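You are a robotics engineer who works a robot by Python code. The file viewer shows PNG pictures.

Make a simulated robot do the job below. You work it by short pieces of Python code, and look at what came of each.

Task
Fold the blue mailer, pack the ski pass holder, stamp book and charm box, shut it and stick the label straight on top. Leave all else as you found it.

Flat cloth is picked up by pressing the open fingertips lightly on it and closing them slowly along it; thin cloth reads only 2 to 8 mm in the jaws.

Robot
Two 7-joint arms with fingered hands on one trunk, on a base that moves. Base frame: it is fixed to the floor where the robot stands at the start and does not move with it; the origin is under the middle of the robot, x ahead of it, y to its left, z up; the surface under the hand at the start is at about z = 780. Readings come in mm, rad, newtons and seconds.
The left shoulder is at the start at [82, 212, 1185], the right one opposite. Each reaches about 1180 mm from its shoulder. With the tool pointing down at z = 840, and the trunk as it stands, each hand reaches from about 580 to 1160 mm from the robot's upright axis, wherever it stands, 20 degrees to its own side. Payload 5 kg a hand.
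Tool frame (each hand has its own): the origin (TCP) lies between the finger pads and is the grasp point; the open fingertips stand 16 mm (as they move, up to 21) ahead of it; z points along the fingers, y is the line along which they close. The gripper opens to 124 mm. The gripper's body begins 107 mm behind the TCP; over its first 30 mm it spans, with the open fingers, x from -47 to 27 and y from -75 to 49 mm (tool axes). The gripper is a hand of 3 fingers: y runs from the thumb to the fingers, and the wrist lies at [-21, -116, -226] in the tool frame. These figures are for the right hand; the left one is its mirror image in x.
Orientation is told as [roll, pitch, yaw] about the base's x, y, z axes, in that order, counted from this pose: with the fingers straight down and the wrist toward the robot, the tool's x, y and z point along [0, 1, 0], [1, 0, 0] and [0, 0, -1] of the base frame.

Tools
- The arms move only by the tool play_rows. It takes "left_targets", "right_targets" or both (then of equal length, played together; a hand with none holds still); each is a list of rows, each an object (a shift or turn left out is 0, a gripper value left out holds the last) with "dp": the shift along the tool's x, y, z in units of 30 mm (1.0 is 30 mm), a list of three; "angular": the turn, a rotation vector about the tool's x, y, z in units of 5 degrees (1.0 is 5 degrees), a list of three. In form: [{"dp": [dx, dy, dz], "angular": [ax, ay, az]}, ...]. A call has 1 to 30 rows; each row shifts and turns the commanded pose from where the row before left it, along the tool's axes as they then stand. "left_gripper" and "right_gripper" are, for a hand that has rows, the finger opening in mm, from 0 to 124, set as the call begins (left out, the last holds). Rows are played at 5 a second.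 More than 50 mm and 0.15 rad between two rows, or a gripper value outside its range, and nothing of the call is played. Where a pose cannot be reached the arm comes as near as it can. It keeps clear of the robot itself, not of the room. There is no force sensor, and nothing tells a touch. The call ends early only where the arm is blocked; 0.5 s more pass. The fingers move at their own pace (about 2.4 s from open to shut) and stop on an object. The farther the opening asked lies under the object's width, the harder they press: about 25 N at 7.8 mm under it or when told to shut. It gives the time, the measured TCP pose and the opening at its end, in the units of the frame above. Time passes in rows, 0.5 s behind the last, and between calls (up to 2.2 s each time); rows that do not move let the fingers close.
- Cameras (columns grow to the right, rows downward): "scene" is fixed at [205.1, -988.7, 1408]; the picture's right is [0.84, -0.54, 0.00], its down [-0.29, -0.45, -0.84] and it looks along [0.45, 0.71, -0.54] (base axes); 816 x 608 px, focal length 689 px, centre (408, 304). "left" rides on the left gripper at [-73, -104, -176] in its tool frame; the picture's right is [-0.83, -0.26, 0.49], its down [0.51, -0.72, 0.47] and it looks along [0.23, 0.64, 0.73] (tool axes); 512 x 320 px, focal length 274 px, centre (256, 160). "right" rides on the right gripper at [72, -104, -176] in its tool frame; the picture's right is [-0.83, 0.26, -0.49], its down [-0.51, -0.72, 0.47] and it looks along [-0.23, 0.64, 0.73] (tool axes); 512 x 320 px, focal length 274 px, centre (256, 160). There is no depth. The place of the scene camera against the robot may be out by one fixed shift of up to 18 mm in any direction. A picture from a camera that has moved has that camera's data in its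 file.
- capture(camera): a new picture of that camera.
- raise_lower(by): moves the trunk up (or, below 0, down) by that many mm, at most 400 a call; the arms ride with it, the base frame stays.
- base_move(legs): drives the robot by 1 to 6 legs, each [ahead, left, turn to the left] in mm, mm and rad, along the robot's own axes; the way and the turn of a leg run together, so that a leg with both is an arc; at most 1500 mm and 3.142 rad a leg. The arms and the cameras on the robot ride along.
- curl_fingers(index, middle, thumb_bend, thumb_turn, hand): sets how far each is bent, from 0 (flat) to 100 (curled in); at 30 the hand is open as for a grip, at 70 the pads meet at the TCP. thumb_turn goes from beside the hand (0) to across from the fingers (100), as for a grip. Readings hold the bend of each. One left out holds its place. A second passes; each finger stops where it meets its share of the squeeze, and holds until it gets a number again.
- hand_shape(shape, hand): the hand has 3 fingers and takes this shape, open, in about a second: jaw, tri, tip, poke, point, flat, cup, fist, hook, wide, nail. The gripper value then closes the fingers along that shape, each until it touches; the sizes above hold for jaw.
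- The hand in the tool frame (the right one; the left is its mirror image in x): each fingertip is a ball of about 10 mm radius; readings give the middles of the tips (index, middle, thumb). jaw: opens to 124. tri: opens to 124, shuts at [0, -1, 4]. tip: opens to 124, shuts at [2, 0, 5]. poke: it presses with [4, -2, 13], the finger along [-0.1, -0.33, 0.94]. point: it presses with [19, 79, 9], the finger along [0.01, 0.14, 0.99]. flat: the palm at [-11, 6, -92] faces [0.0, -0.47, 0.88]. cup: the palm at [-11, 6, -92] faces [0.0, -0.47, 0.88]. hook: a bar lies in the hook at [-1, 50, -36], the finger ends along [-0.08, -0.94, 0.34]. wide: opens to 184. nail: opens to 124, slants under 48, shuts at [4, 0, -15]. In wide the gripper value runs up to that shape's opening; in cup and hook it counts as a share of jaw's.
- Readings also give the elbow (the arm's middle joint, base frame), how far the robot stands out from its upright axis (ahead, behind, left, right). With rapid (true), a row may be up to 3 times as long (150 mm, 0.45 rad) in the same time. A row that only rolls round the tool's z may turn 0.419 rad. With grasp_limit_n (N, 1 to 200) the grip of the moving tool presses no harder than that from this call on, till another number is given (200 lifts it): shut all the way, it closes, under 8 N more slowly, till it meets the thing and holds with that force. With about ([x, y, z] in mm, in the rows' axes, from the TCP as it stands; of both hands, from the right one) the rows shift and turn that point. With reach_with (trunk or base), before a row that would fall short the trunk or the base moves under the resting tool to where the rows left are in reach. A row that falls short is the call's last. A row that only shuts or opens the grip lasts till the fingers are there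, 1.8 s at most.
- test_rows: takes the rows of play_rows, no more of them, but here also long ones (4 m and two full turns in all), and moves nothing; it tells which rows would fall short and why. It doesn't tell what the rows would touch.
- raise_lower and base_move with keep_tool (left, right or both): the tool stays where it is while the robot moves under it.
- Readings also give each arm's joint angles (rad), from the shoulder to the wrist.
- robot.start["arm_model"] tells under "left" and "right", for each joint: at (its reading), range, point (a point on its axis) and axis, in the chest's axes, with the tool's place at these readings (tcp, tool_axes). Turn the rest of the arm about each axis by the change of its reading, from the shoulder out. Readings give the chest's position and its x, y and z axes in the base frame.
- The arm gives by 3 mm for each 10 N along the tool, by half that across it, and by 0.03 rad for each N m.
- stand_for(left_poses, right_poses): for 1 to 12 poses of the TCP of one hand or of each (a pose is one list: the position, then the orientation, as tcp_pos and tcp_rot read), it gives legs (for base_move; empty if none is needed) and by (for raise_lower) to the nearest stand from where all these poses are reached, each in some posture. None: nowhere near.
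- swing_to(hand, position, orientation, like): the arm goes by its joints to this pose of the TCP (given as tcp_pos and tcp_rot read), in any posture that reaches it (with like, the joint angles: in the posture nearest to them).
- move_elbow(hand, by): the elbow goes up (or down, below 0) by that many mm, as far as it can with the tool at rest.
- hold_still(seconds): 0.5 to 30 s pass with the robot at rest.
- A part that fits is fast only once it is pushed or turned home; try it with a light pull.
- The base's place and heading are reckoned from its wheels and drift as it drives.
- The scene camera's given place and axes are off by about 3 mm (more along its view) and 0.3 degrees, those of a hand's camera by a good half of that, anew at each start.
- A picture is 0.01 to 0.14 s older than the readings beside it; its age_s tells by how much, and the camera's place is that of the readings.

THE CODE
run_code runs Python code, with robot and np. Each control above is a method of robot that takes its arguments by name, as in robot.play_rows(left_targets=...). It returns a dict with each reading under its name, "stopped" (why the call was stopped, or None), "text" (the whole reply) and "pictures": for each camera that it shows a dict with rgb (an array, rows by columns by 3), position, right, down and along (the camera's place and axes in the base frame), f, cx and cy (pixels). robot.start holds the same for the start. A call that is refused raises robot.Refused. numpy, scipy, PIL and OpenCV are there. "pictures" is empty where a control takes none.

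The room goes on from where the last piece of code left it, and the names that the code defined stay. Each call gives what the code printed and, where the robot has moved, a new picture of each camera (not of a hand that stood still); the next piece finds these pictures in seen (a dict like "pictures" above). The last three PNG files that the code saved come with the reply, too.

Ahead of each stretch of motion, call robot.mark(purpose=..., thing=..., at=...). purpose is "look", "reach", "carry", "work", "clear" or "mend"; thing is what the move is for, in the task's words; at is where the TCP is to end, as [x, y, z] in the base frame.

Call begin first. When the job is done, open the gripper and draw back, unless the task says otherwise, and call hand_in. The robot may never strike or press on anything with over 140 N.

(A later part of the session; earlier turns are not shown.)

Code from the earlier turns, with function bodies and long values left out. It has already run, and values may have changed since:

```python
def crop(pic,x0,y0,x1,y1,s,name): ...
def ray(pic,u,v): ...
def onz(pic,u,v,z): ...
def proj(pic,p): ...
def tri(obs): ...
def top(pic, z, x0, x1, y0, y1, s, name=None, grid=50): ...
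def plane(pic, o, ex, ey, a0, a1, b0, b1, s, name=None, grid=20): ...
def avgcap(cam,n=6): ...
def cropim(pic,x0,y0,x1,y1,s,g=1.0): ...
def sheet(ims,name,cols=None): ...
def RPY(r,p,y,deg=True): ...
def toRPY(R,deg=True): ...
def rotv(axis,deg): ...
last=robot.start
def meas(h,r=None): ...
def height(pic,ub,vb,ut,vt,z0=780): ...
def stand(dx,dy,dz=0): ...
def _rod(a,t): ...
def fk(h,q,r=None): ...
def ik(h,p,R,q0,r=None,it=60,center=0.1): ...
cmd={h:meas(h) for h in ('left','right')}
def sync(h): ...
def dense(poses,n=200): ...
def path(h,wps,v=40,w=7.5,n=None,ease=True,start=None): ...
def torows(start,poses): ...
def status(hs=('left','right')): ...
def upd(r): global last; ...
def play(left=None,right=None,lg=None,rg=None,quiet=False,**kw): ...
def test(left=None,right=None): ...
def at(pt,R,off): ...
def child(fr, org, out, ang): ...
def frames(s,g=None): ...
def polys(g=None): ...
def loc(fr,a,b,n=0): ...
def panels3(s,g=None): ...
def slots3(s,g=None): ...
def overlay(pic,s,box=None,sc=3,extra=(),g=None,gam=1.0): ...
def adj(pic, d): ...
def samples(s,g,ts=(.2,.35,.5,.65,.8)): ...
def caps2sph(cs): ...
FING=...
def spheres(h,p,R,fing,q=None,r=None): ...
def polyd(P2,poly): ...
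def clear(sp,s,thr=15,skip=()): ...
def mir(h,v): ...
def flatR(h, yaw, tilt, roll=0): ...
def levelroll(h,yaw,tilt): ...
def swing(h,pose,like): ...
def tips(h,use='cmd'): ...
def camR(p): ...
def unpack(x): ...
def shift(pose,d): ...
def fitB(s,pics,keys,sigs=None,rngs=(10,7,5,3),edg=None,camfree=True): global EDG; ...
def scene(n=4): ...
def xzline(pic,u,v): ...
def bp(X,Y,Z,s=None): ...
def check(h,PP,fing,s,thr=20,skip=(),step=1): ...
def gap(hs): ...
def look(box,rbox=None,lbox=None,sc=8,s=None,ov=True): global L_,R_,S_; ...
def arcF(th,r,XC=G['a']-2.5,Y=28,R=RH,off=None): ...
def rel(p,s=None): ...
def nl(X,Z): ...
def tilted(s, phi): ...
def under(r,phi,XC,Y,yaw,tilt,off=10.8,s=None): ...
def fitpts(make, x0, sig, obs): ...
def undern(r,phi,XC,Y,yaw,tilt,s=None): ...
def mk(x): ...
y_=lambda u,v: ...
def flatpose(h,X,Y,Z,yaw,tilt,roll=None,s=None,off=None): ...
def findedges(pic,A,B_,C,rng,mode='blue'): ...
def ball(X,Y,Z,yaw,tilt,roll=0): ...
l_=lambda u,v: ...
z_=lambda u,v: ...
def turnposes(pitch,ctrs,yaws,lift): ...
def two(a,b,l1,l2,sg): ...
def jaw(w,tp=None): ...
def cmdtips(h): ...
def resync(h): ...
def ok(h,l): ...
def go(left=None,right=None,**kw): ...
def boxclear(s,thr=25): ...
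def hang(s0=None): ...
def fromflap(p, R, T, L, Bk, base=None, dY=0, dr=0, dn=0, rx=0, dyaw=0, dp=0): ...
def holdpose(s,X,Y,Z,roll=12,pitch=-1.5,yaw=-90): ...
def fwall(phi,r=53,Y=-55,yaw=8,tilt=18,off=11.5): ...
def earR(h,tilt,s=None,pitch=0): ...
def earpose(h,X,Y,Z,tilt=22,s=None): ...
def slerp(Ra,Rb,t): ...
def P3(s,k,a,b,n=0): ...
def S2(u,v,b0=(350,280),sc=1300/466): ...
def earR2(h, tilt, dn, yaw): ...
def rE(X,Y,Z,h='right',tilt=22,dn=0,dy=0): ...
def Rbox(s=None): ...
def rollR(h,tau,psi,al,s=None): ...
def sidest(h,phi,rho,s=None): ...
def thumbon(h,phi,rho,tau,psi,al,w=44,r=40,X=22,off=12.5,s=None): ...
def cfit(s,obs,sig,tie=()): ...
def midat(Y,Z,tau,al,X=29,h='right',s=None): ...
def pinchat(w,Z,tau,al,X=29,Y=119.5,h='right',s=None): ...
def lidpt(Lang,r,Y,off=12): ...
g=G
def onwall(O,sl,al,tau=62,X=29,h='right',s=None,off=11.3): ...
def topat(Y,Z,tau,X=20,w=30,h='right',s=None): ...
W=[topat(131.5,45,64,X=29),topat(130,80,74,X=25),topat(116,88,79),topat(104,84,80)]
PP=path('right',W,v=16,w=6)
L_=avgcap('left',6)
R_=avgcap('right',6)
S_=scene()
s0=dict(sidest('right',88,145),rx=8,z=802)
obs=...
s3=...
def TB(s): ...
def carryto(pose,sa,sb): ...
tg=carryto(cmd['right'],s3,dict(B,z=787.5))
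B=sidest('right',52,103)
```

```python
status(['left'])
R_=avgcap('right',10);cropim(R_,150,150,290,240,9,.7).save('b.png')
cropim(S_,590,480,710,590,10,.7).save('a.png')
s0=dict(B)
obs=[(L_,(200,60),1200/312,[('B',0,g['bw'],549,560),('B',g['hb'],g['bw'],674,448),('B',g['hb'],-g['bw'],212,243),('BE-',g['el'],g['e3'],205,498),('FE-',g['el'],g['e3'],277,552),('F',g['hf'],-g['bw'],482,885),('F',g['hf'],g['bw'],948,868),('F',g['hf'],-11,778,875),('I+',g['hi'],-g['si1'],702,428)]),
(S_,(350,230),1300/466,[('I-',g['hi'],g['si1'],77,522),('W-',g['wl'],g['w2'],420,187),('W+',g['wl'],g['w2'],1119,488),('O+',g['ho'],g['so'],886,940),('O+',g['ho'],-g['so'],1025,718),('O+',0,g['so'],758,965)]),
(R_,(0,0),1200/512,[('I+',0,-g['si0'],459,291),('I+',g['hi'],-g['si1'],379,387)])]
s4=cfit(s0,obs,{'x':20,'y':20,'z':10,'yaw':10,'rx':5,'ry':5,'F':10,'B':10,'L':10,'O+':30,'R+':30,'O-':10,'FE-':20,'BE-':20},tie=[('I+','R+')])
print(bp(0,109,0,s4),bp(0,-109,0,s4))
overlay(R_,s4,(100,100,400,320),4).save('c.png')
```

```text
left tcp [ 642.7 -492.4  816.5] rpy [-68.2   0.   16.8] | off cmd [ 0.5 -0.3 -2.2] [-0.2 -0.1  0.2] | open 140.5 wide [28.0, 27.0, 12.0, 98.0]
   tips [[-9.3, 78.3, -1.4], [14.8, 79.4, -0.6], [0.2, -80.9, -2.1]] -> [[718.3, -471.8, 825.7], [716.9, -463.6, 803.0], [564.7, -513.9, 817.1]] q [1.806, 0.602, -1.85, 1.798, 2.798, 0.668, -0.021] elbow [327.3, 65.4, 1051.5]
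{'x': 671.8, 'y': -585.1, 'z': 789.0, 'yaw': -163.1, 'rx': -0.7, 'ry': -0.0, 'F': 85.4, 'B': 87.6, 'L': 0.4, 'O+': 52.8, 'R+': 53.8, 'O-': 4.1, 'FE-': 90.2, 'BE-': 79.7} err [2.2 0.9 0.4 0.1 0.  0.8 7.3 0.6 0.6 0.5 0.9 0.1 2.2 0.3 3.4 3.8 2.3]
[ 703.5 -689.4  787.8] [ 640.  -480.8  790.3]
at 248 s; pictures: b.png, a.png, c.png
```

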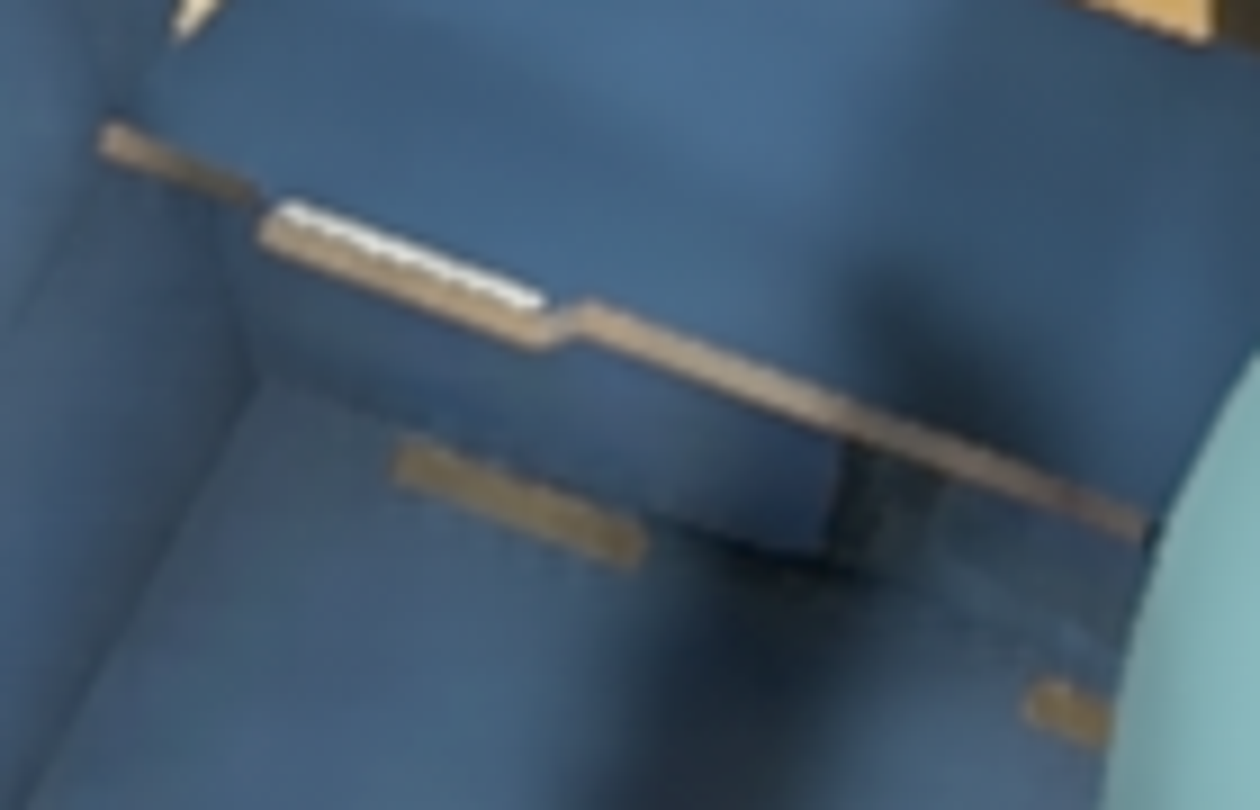

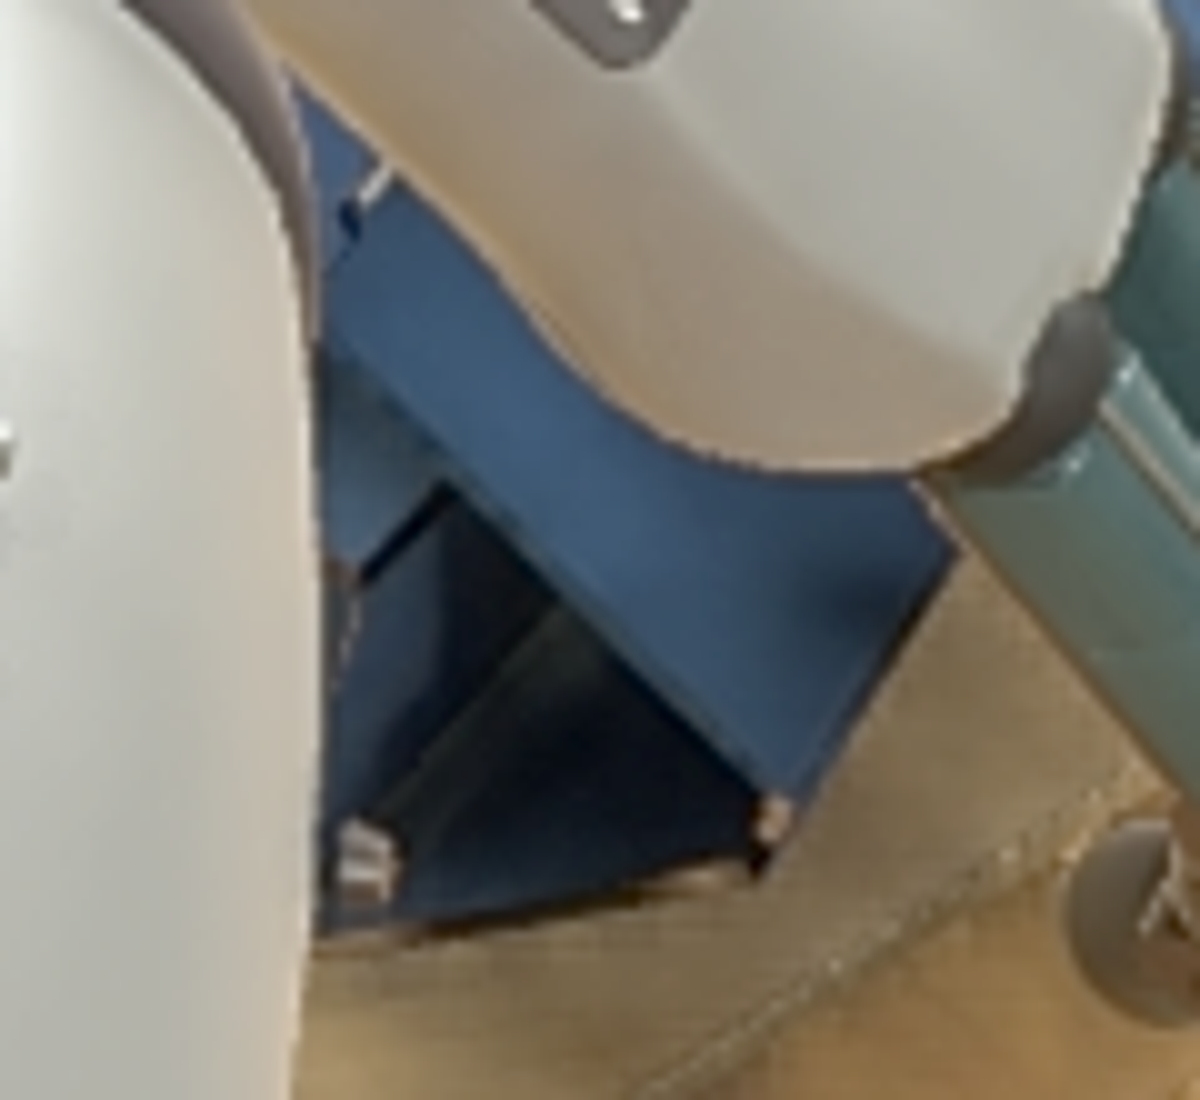

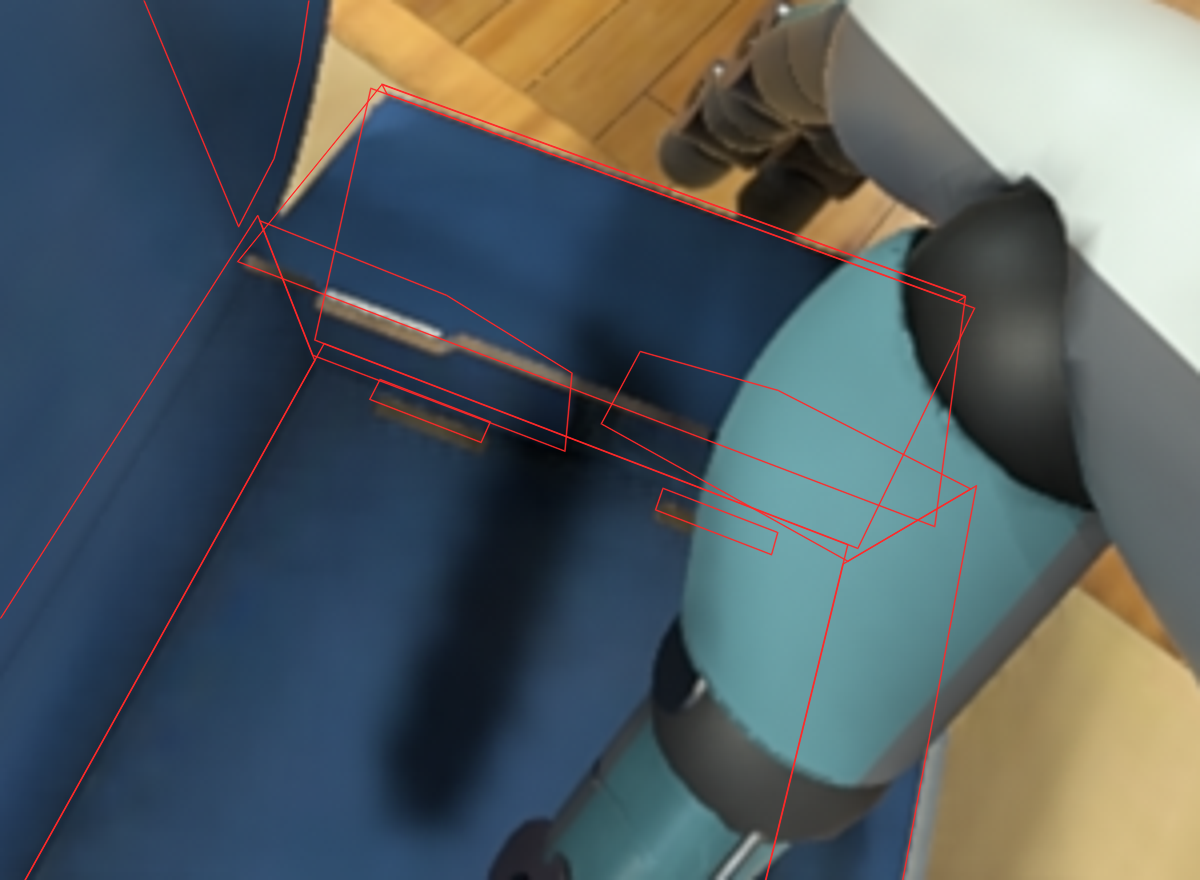

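```python
B=dict(s4,ry=0,F=86,B=87.5,L=0);YB=B['yaw']+180
def mpose(Y,Z,tau,al,X=29,my=23,h='right',s=None): return at(bp(X,Y*(1 if h=='right' else -1),Z,s),rollR(h,tau,0,al,s),mir(h,np.array([-15.5,my,4.9])))
def checkw(h,PP,w0,w1,s,thr=12,skip=(),rate=10.4,lag=0):
    q=np.array(last[h+'_joint angles'])
    for i,(p,R) in enumerate(PP):
        q,e=ik(h,p,R,q,center=0,it=15);w=w0+np.sign(w1-w0)*min(abs(w1-w0),rate*(i+1+lag))
        d=clear(spheres(h,p,R,jaw(w),q),s,thr,skip)
        if d or e>1:print(i,p,round(w),round(e,1),d)
    return q
A0=mpose(172,46,62,42)
PP=path('right',[(cmd['right'][0]+[0,0,38],slerp(cmd['right'][1],A0[1],.35)),(A0[0]+[0,12,8],slerp(cmd['right'][1],A0[1],.8)),A0],v=12,w=4);print(len(PP))
checkw('right',PP,150,50,B,lag=1)
```

```text
12
0 [ 686.7 -678.5  836. ] 129 0.0 {('index', 'O+'): 9.2, ('middle', 'O+'): 10.1, ('index', 'R+'): 8.9, ('middle', 'R+'): 10.4, ('index', 'I+'): 10.4}
1 [ 686.7 -678.5  847.6] 119 0.0 {('index', 'O+'): 2.5, ('middle', 'O+'): 2.9, ('index', 'R+'): 2.6, ('middle', 'R+'): 2.6, ('index', 'I+'): 6.5, ('middle', 'I+'): 6.4}
2 [ 686.7 -678.5  859.2] 108 0.0 {('index', 'O+'): -4.2, ('middle', 'O+'): -4.7, ('index', 'R+'): -4.9, ('middle', 'R+'): -4.6, ('index', 'I+'): -1.2, ('middle', 'I+'): -0.6}
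3 [ 686.7 -678.5  867.2] 98 0.0 {('index', 'O+'): -2.2, ('middle', 'O+'): -8.5, ('index', 'R+'): -7.9, ('middle', 'R+'): -9.4, ('index', 'I+'): -8.5, ('middle', 'I+'): -8.5}
4 [ 688.1 -682.6  867.5] 88 0.0 {('index', 'O+'): -2.9, ('middle', 'O+'): -7.0, ('index', 'R+'): -8.4, ('middle', 'R+'): -10.2, ('index', 'I+'): -9.5, ('middle', 'I+'): -9.9}
5 [ 691.8 -693.6  867.2] 77 0.0 {('index', 'O+'): -2.2, ('middle', 'O+'): -9.4, ('index', 'R+'): -5.6, ('middle', 'R+'): -9.6, ('index', 'I+'): -4.5, ('middle', 'I+'): -4.7}
6 [ 695.4 -704.6  866.9] 67 0.0 {('index', 'O+'): 2.3, ('middle', 'O+'): -5.2, ('index', 'R+'): 0.5, ('middle', 'R+'): -4.6, ('index', 'I+'): 1.6, ('middle', 'I+'): 0.2, ('thumb', 'I+'): 11.4}
7 [ 698.6 -715.7  866.5] 56 0.0 {('index', 'O+'): 8.0, ('middle', 'O+'): 0.3, ('index', 'R+'): 6.9, ('middle', 'R+'): 0.3, ('index', 'I+'): 8.0, ('middle', 'I+'): 4.9, ('thumb', 'I+'): 9.4}
8 [ 701.5 -727.   865.9] 50 0.0 {('middle', 'O+'): 7.8, ('middle', 'R+'): 7.7, ('middle', 'I+'): 11.8}
at 248 s; pictures: none, as the robot has not moved
```

```python
A0=mpose(172,48,62,42)
PP=path('right',[(cmd['right'][0]+[2,-14,30],slerp(cmd['right'][1],A0[1],.4)),A0],v=14,w=5);print(len(PP))
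checkw('right',PP,150,110,B,thr=16)
test(right=PP)
```

```text
9
0 [ 686.7 -679.6  836.5] 140 0.0 {('index', 'O+'): 13.1, ('index', 'R+'): 11.6, ('index', 'I+'): 12.1}
1 [ 687.2 -683.2  848.8] 129 0.0 {('index', 'O+'): 12.1, ('middle', 'O+'): 12.2, ('index', 'R+'): 12.3, ('middle', 'R+'): 12.0}
2 [ 688.1 -688.8  857.9] 119 0.0 {('index', 'O+'): 9.7, ('middle', 'O+'): 10.0, ('index', 'R+'): 9.8, ('middle', 'R+'): 10.2, ('index', 'I+'): 14.3, ('middle', 'I+'): 13.9}
3 [ 689.2 -695.5  859.6] 110 0.0 {('index', 'O+'): 10.8, ('middle', 'O+'): 10.9, ('index', 'R+'): 11.0, ('middle', 'R+'): 11.2, ('index', 'I+'): 15.8, ('middle', 'I+'): 15.3}
right 9 every row is in reach
right fingertips at the last pose, as now bent (base frame): [[729.0, -807.0, 806.0], [706.0, -806.0, 797.0], [684.0, -688.0, 919.0]]
at 248 s; pictures: scene
```

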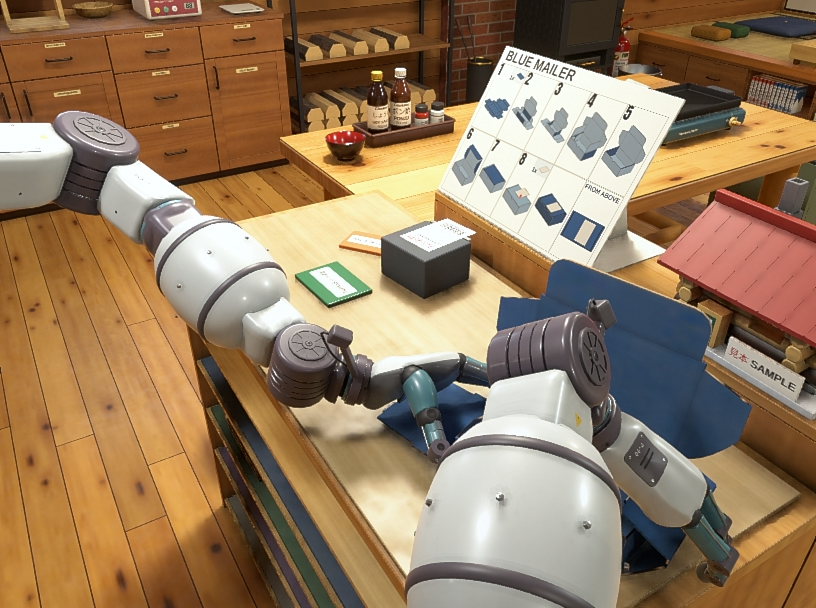

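```python
robot.mark(purpose='mend',thing='blue mailer right side wall',at=[float(v) for v in A0[0]])
r=go(right=PP,rg=110,quiet=True)
r=upd(robot.curl_fingers(hand='right',index=83,middle=61,thumb_bend=50));status(['right'])
look((350,230,816,608),rbox=(100,60,400,320),lbox=(300,60,512,320))
```

```text
right tcp [ 703.1 -745.4  857.4] rpy [ 28.   42.9 -72.7] | off cmd [ 0.6  1.2 -1.8] [0.2 0.1 0.4] | open 43.3 fingers [64.0, 60.0, 51.0, 98.0]
   tips [[9.2, 15.0, 7.8], [-15.1, 24.5, 5.1], [4.2, -42.1, 3.9]] -> [[717.1, -750.7, 845.3], [695.6, -758.3, 832.2], [698.9, -713.3, 885.0]] q [1.255, 0.791, -0.457, 1.55, 0.993, -1.534, 1.909] elbow [186.8, -928.1, 946.2]
at 251 s; pictures: scene, right, a.png, b.png, c.png
```

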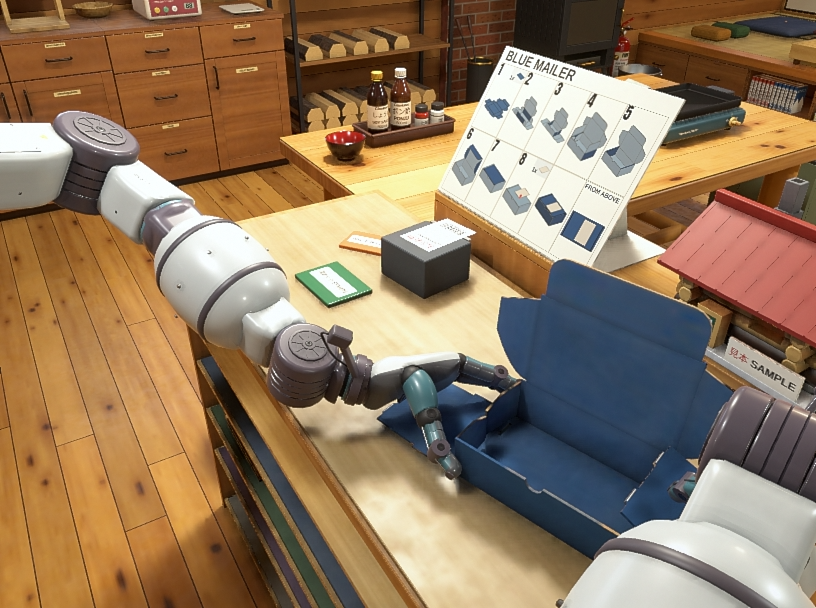

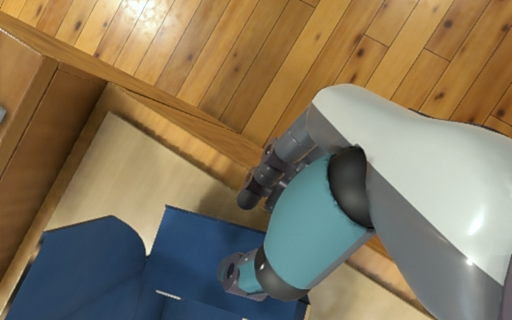

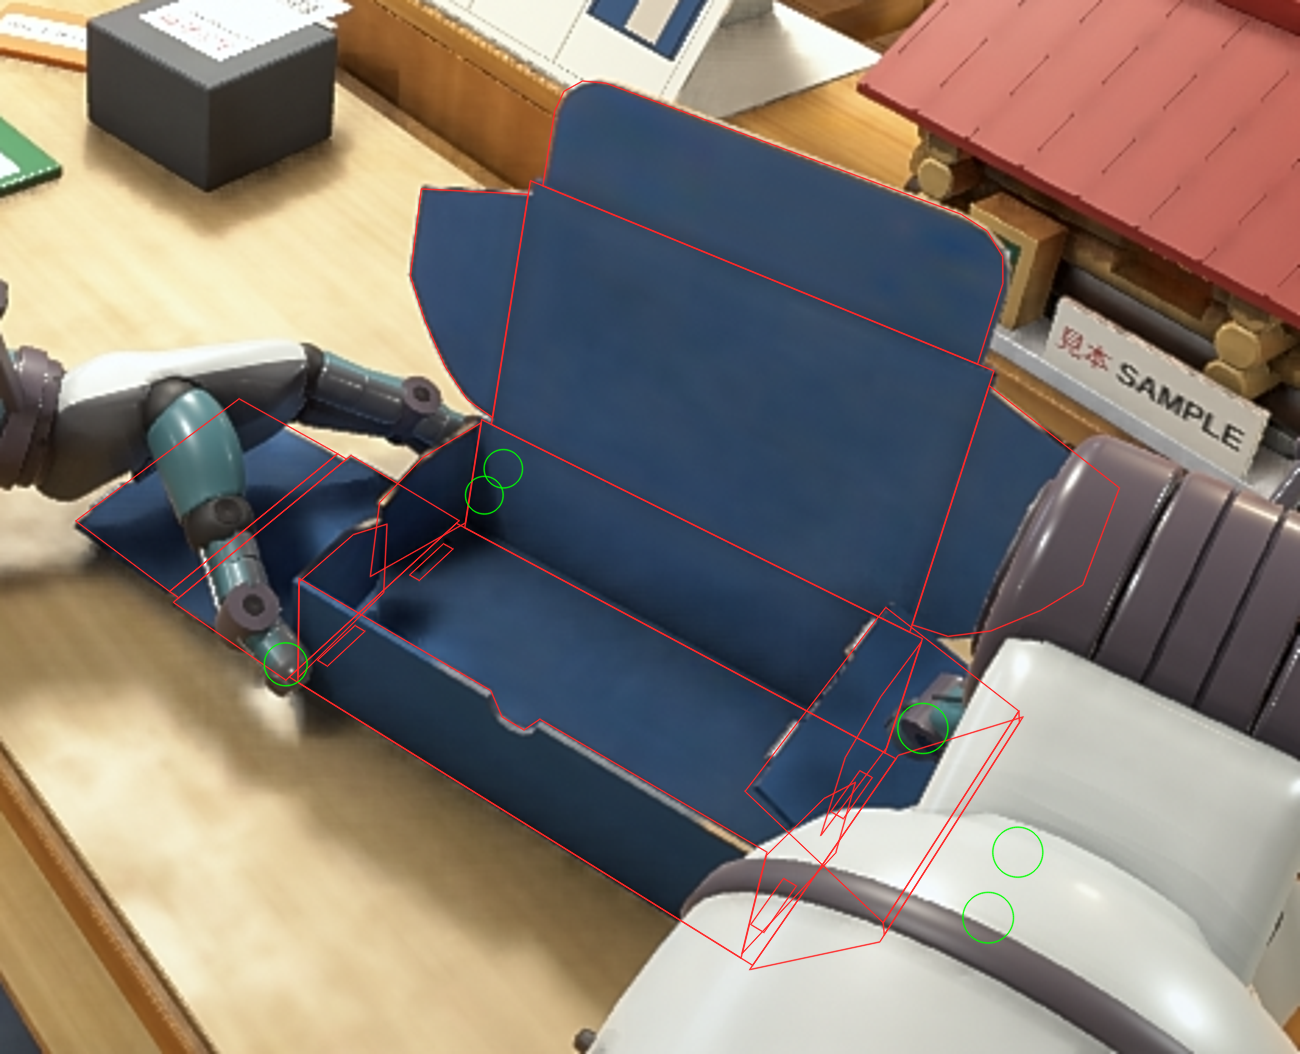

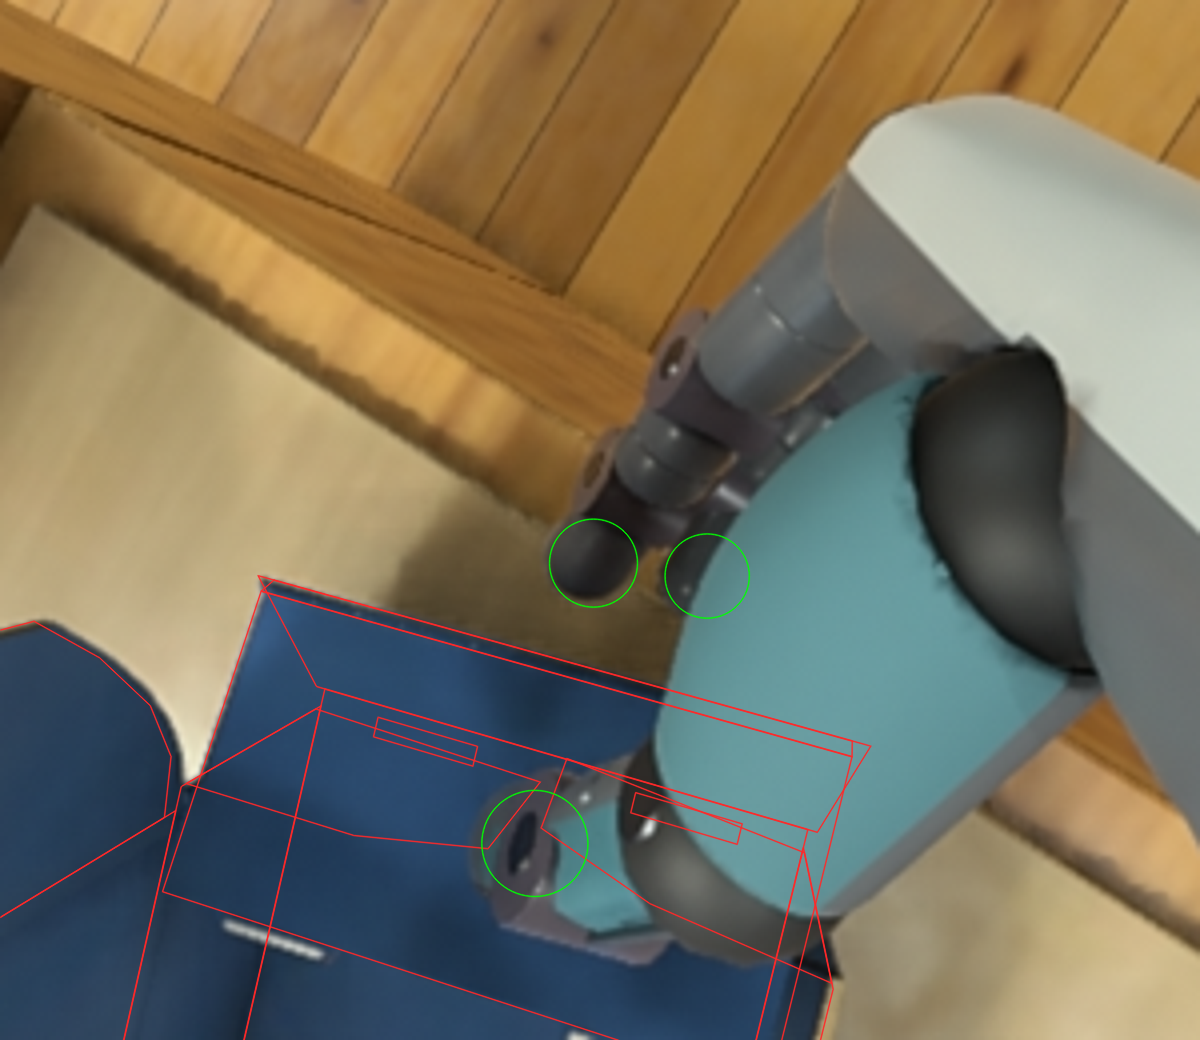

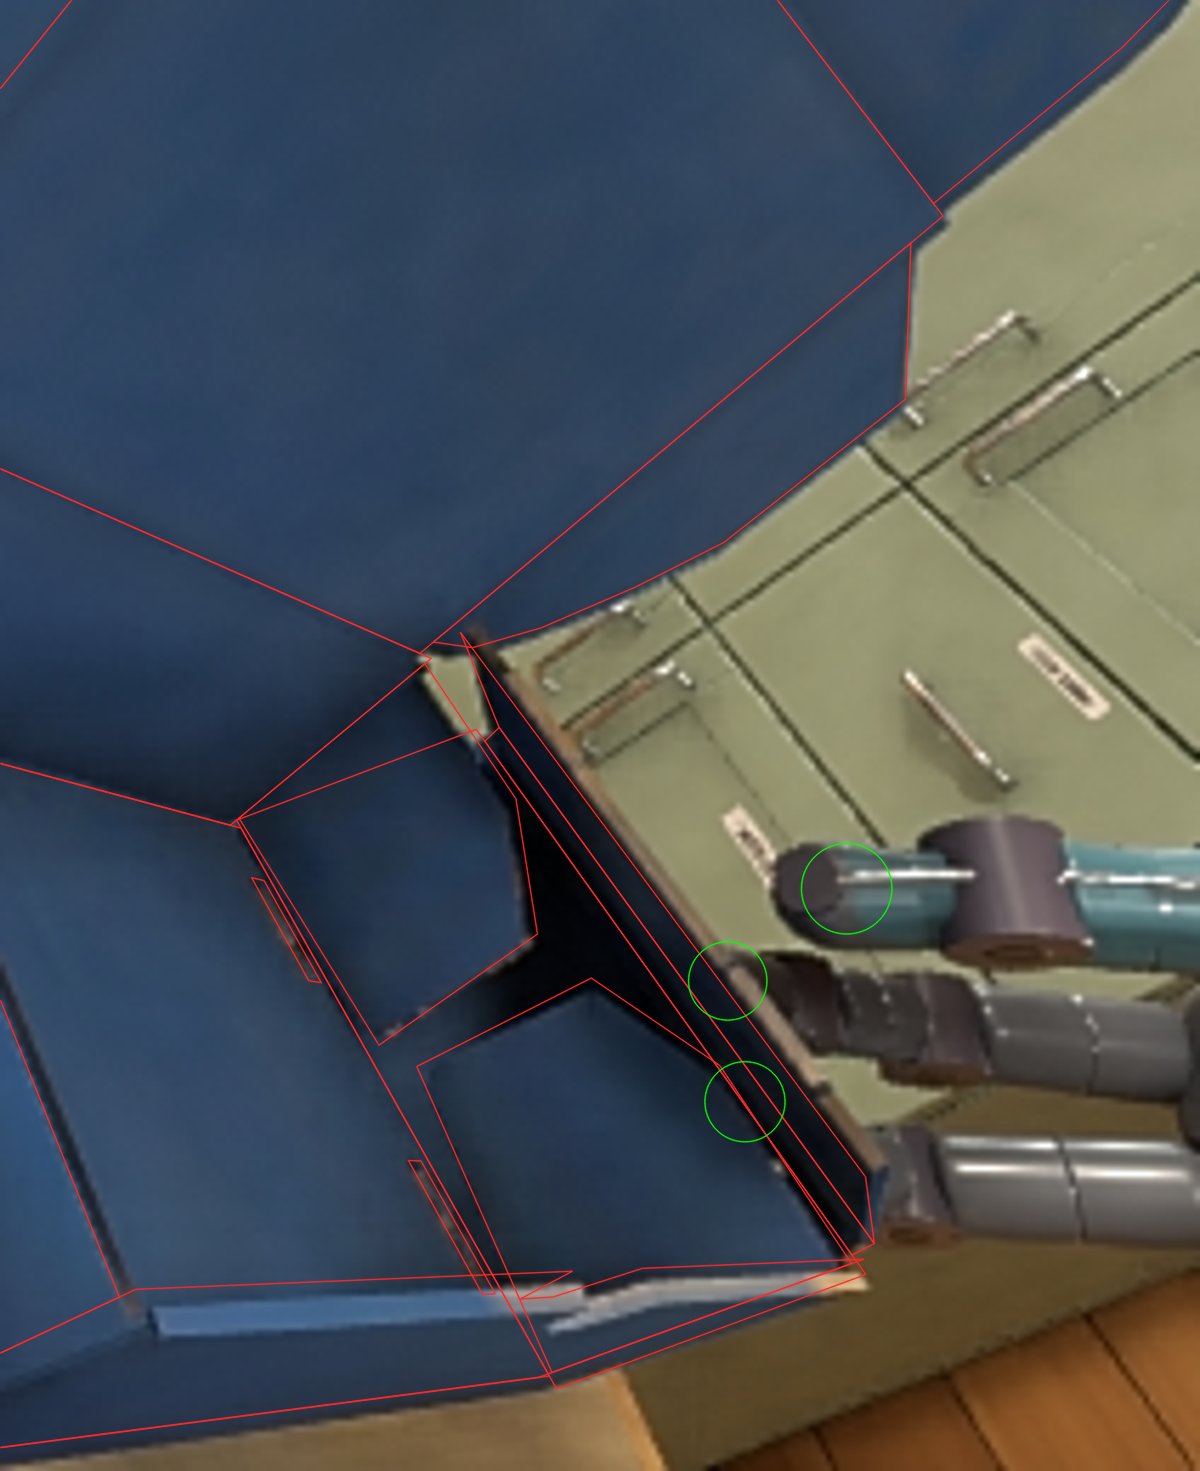

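```python
r=upd(robot.hold_still(seconds=1.0));status(['right'])
look(None,rbox=(180,60,400,320),lbox=(380,160,512,320))
```

```text
right tcp [ 703.1 -745.5  857.4] rpy [ 28.   42.9 -72.7] | off cmd [ 0.6  1.1 -1.8] [0.2 0.1 0.4] | open 24.4 fingers [75.0, 61.0, 57.0, 99.0]
   tips [[7.6, -4.0, -2.8], [-15.1, 24.5, 5.1], [4.2, -42.1, 3.9]] -> [[708.6, -745.0, 864.5], [695.6, -758.4, 832.2], [698.9, -713.4, 885.0]] q [1.255, 0.791, -0.457, 1.55, 0.993, -1.534, 1.909] elbow [186.8, -928.1, 946.2]
at 252 s; pictures: scene, right, b.png, c.png
```

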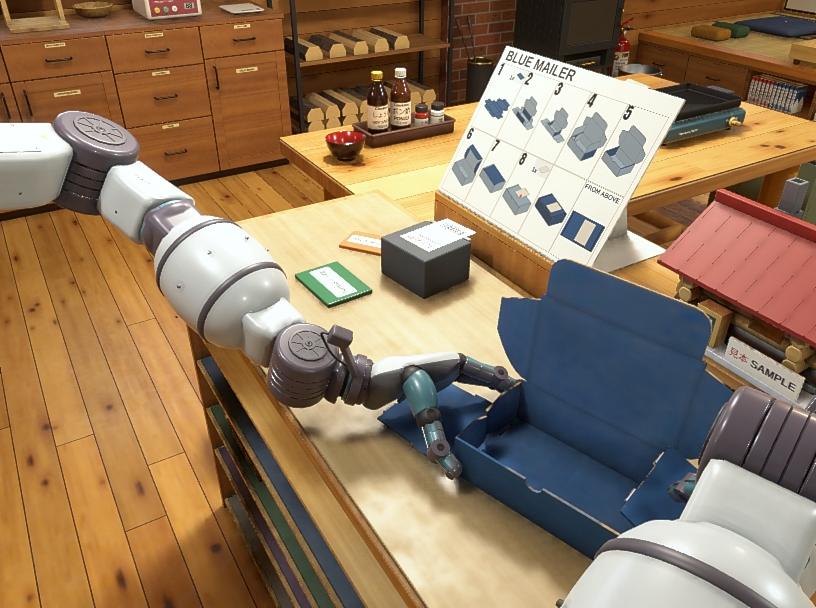

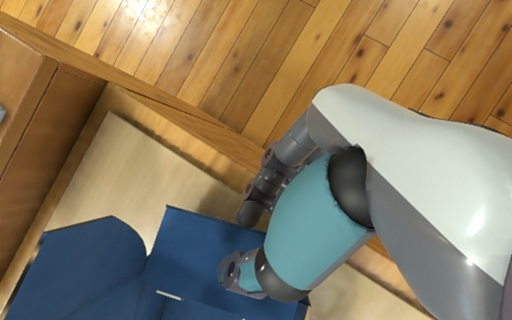

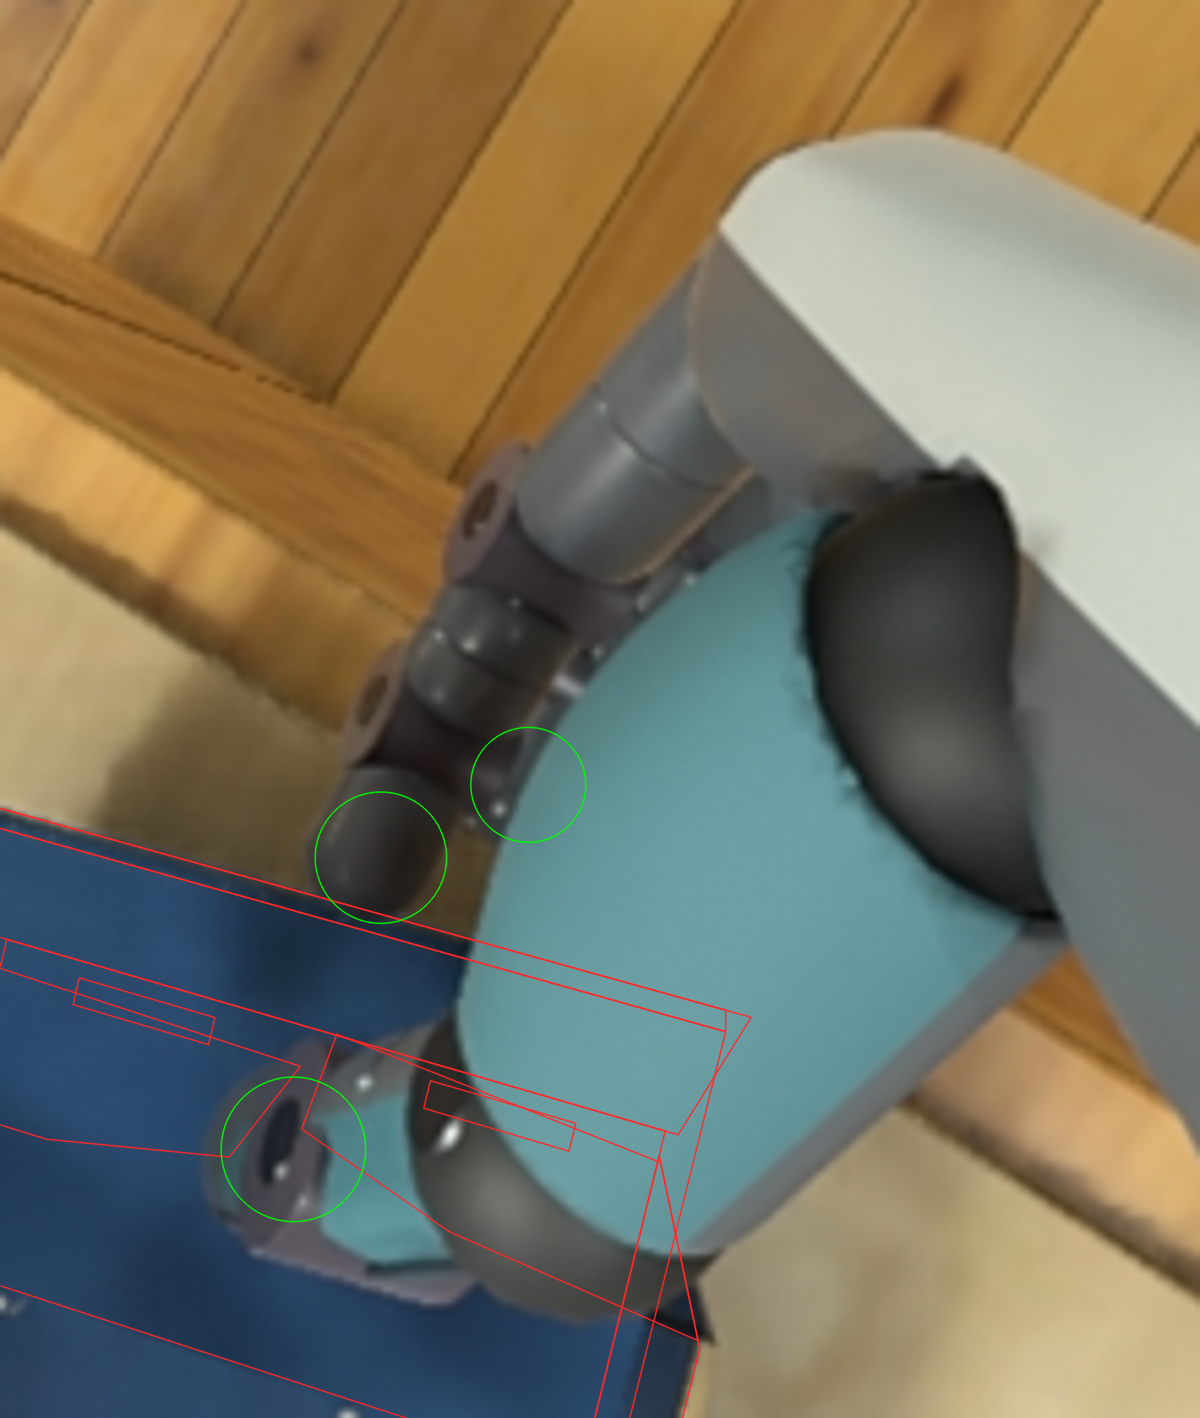

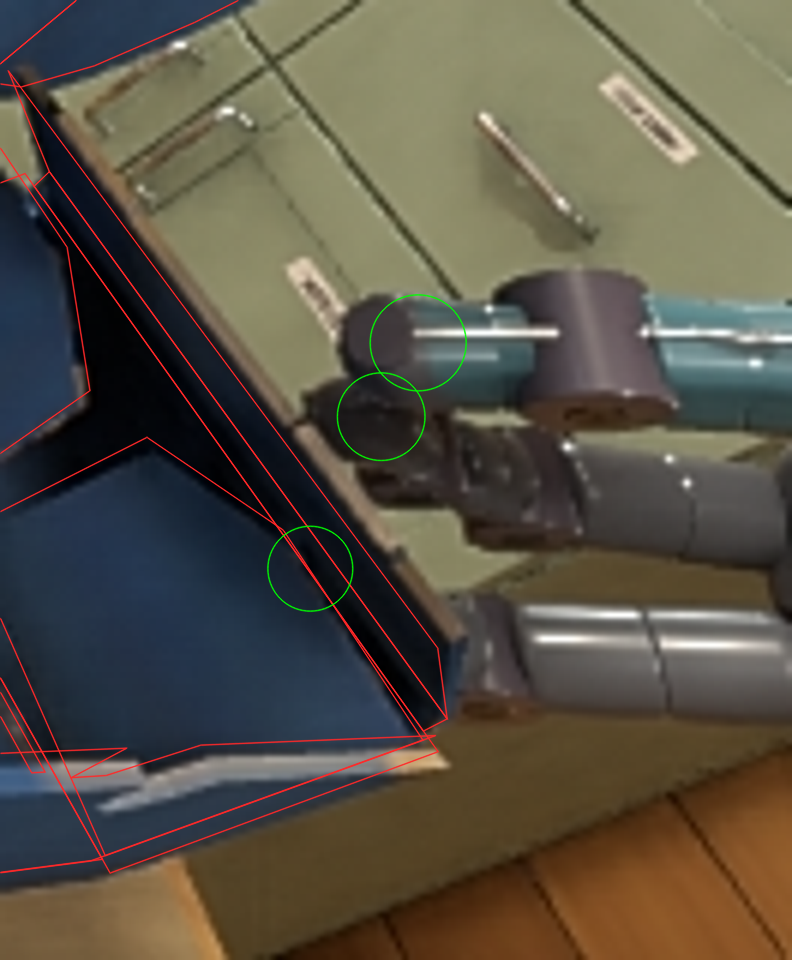

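```python
r=upd(robot.curl_fingers(hand='right',index=92));status(['right'])
r=upd(robot.hold_still(seconds=0.8));status(['right'])
look(None,rbox=(180,60,400,320),lbox=(380,160,512,320))
```

```text
right tcp [ 703.2 -745.4  857.4] rpy [ 28.   42.9 -72.7] | off cmd [ 0.7  1.2 -1.8] [0.2 0.1 0.4] | open 20.3 fingers [81.0, 61.0, 57.0, 99.0]
   tips [[7.3, -17.5, -20.0], [-15.1, 24.5, 5.1], [4.2, -42.1, 3.9]] -> [[700.9, -747.7, 884.8], [695.7, -758.3, 832.2], [699.0, -713.3, 885.0]] q [1.255, 0.791, -0.457, 1.55, 0.993, -1.534, 1.909] elbow [186.8, -928.1, 946.2]
right tcp [ 703.1 -745.4  857.4] rpy [ 28.   42.9 -72.7] | off cmd [ 0.6  1.2 -1.8] [0.2 0.1 0.4] | open 26.4 fingers [85.0, 61.0, 57.0, 99.0]
   tips [[8.0, -20.5, -31.2], [-15.1, 24.5, 5.1], [4.2, -42.1, 3.9]] -> [[697.7, -753.6, 894.3], [695.6, -758.3, 832.2], [698.9, -713.3, 885.0]] q [1.255, 0.791, -0.457, 1.55, 0.993, -1.534, 1.909] elbow [186.8, -928.1, 946.2]
at 254 s; pictures: scene, b.png, c.png
```

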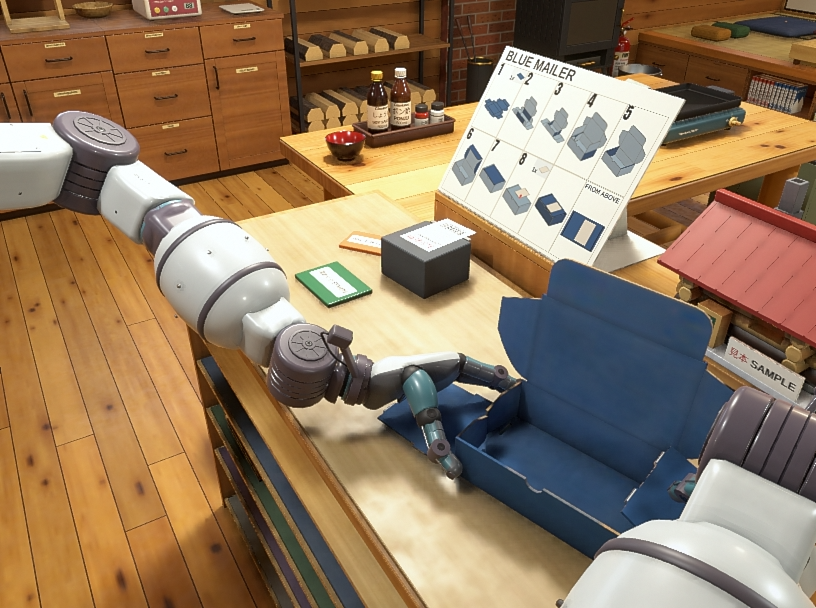

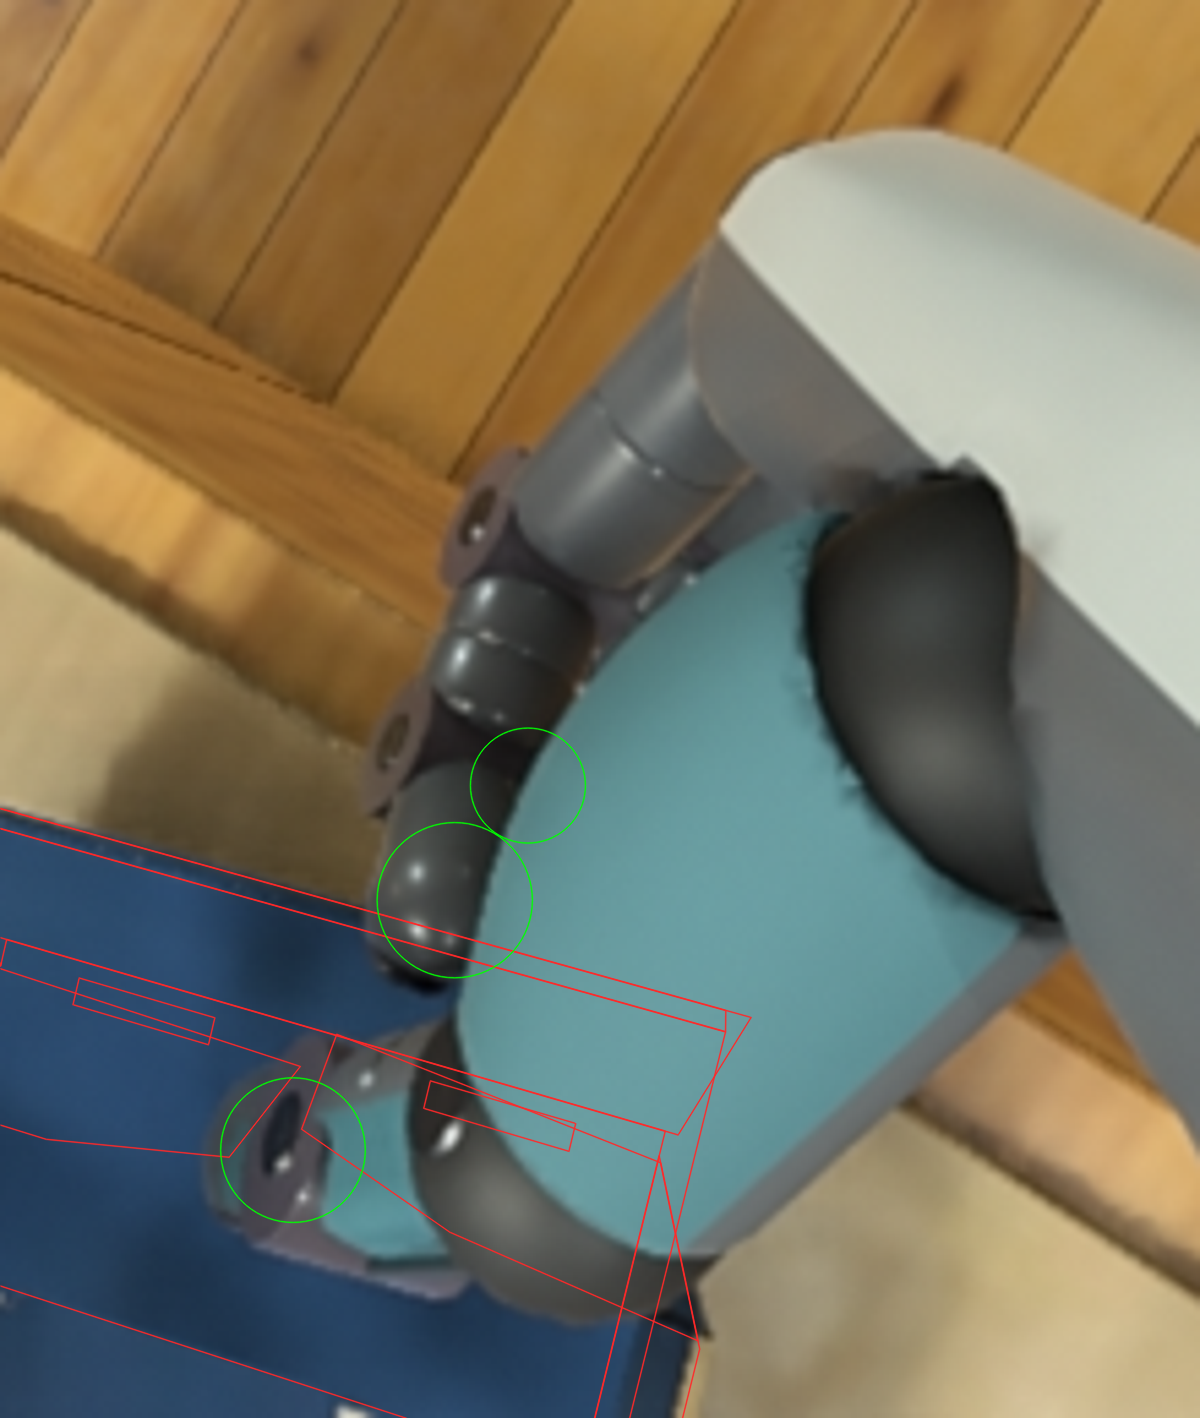

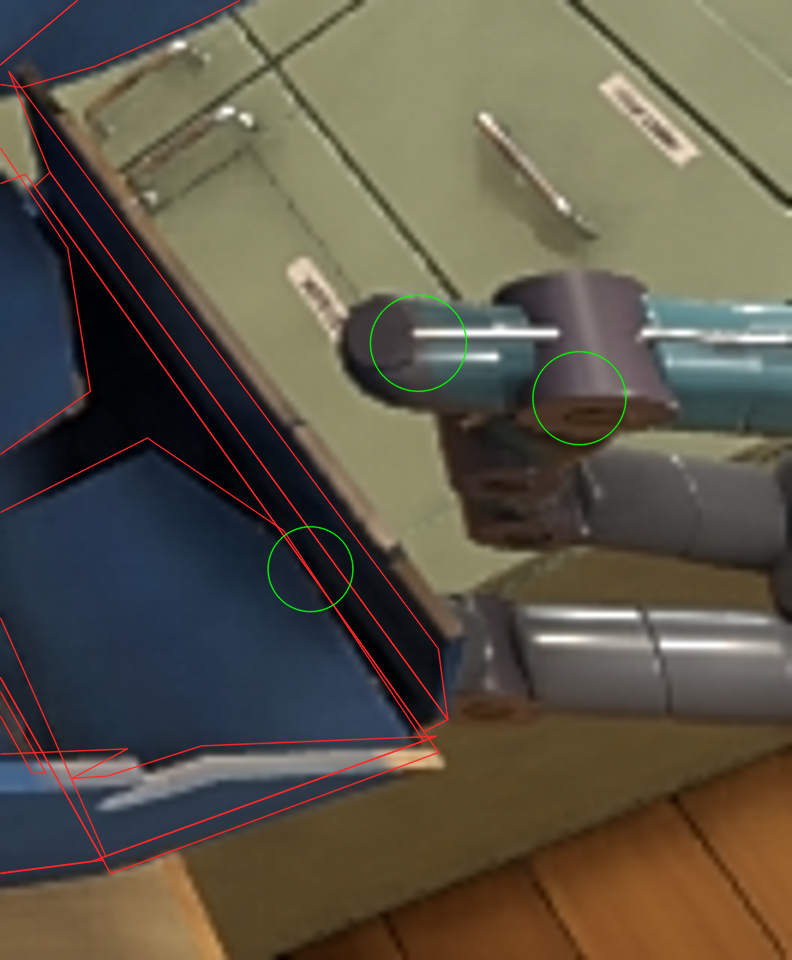

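```python
def toolx(u,v,x):
    d=np.array([-0.23,0.64,0.73])+(u-256)/274*np.array([-0.83,0.26,-0.49])+(v-160)/274*np.array([-0.51,-0.72,0.47]);o=np.array([72,-104,-176.])
    return o+d*(x-o[0])/d[0]
sc=1200/220
def pr(pt):
    d=np.array(pt)-[72,-104,-176.];z=d@[-0.23,0.64,0.73];return np.array([256+274*(d@[-0.83,0.26,-0.49])/z,160+274*(d@[-0.51,-0.72,0.47])/z])
for nm,pip,dip,tip in (('64',(100+672/4,60+358/4),(100+598/4,60+465/4),(9.2,15,7.8)),('75',(180+482/sc,60+508/sc),(180+375/sc,60+703/sc),(7.6,-4,-2.8)),('85',(180+478/sc,60+515/sc),(180+393/sc,60+743/sc),(8,-20.5,-31.2))):
    for x in (20,22,24): print(nm,x,toolx(*pip,x),toolx(*dip,x-3),tip)
print(FING['hook'])
```

```text
64 20 [ 20.   39.1 -30.5] [17.  31.2 -0.1] (9.2, 15, 7.8)
64 22 [ 22.   33.6 -36.1] [19.  26.2 -6.5] (9.2, 15, 7.8)
64 24 [ 24.   28.1 -41.7] [ 21.   21.3 -12.9] (9.2, 15, 7.8)
75 20 [ 20.   32.8 -33.9] [17.  13.1 -9.5] (7.6, -4, -2.8)
75 22 [ 22.   27.5 -39.3] [ 19.    8.8 -15.6] (7.6, -4, -2.8)
75 24 [ 24.   22.2 -44.8] [ 21.    4.6 -21.6] (7.6, -4, -2.8)
85 20 [ 20.   31.8 -33.2] [ 17.    0.3 -22. ] (8, -20.5, -31.2)
85 22 [ 22.   26.6 -38.7] [ 19.   -3.5 -27.6] (8, -20.5, -31.2)
85 24 [ 24.   21.4 -44.2] [ 21.   -7.3 -33.2] (8, -20.5, -31.2)
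[('index', (16, 42, -72), (15, 76, -46), 13, 12), ('index', (15, 76, -46), (14, 61, -25), 12, 11), ('index', (14, 61, -25), array([ 12.4,  42.8, -18.1]), 11, 10), ('middle', (-15.5, 44, -72), (-15, 81, -44), 13, 12), ('middle', (-15, 81, -44), (-15, 69.6, -18), 12, 11), ('middle', (-15, 69.6, -18), array([-14.5,  49.9, -10.9]), 11, 10), ('thumb', (22, -28, -106), (48, 10, -85), 19, 15), ('thumb', (48, 10, -85), (62, 60, -52), 14, 10)]
at 254 s; pictures: none, as the robot has not moved
```

```python
r=go(right=path('right',[midat(168,42,62,45)],n=6),rg=44)
print(last['right_bend'])
```

```text
right tcp [ 700.6 -737.8  856.8] rpy [ 27.8  45.8 -72.9] | off cmd [ 0.7  0.1 -3.3] [0.1 0.2 0.3] | open 42.8 wide [56.0, 56.0, 56.0, 100.0]
   tips [[8.9, 30.6, 4.9], [-14.6, 32.9, 4.4], [-0.2, -32.6, 4.6]] -> [[716.5, -755.1, 834.7], [694.7, -755.6, 825.7], [694.9, -712.7, 877.3]] q [1.248, 0.78, -0.44, 1.541, 1.03, -1.539, 1.915] elbow [189.8, -923.9, 939.2]
[56.0, 56.0, 56.0, 100.0]
at 256 s; pictures: scene, right
```

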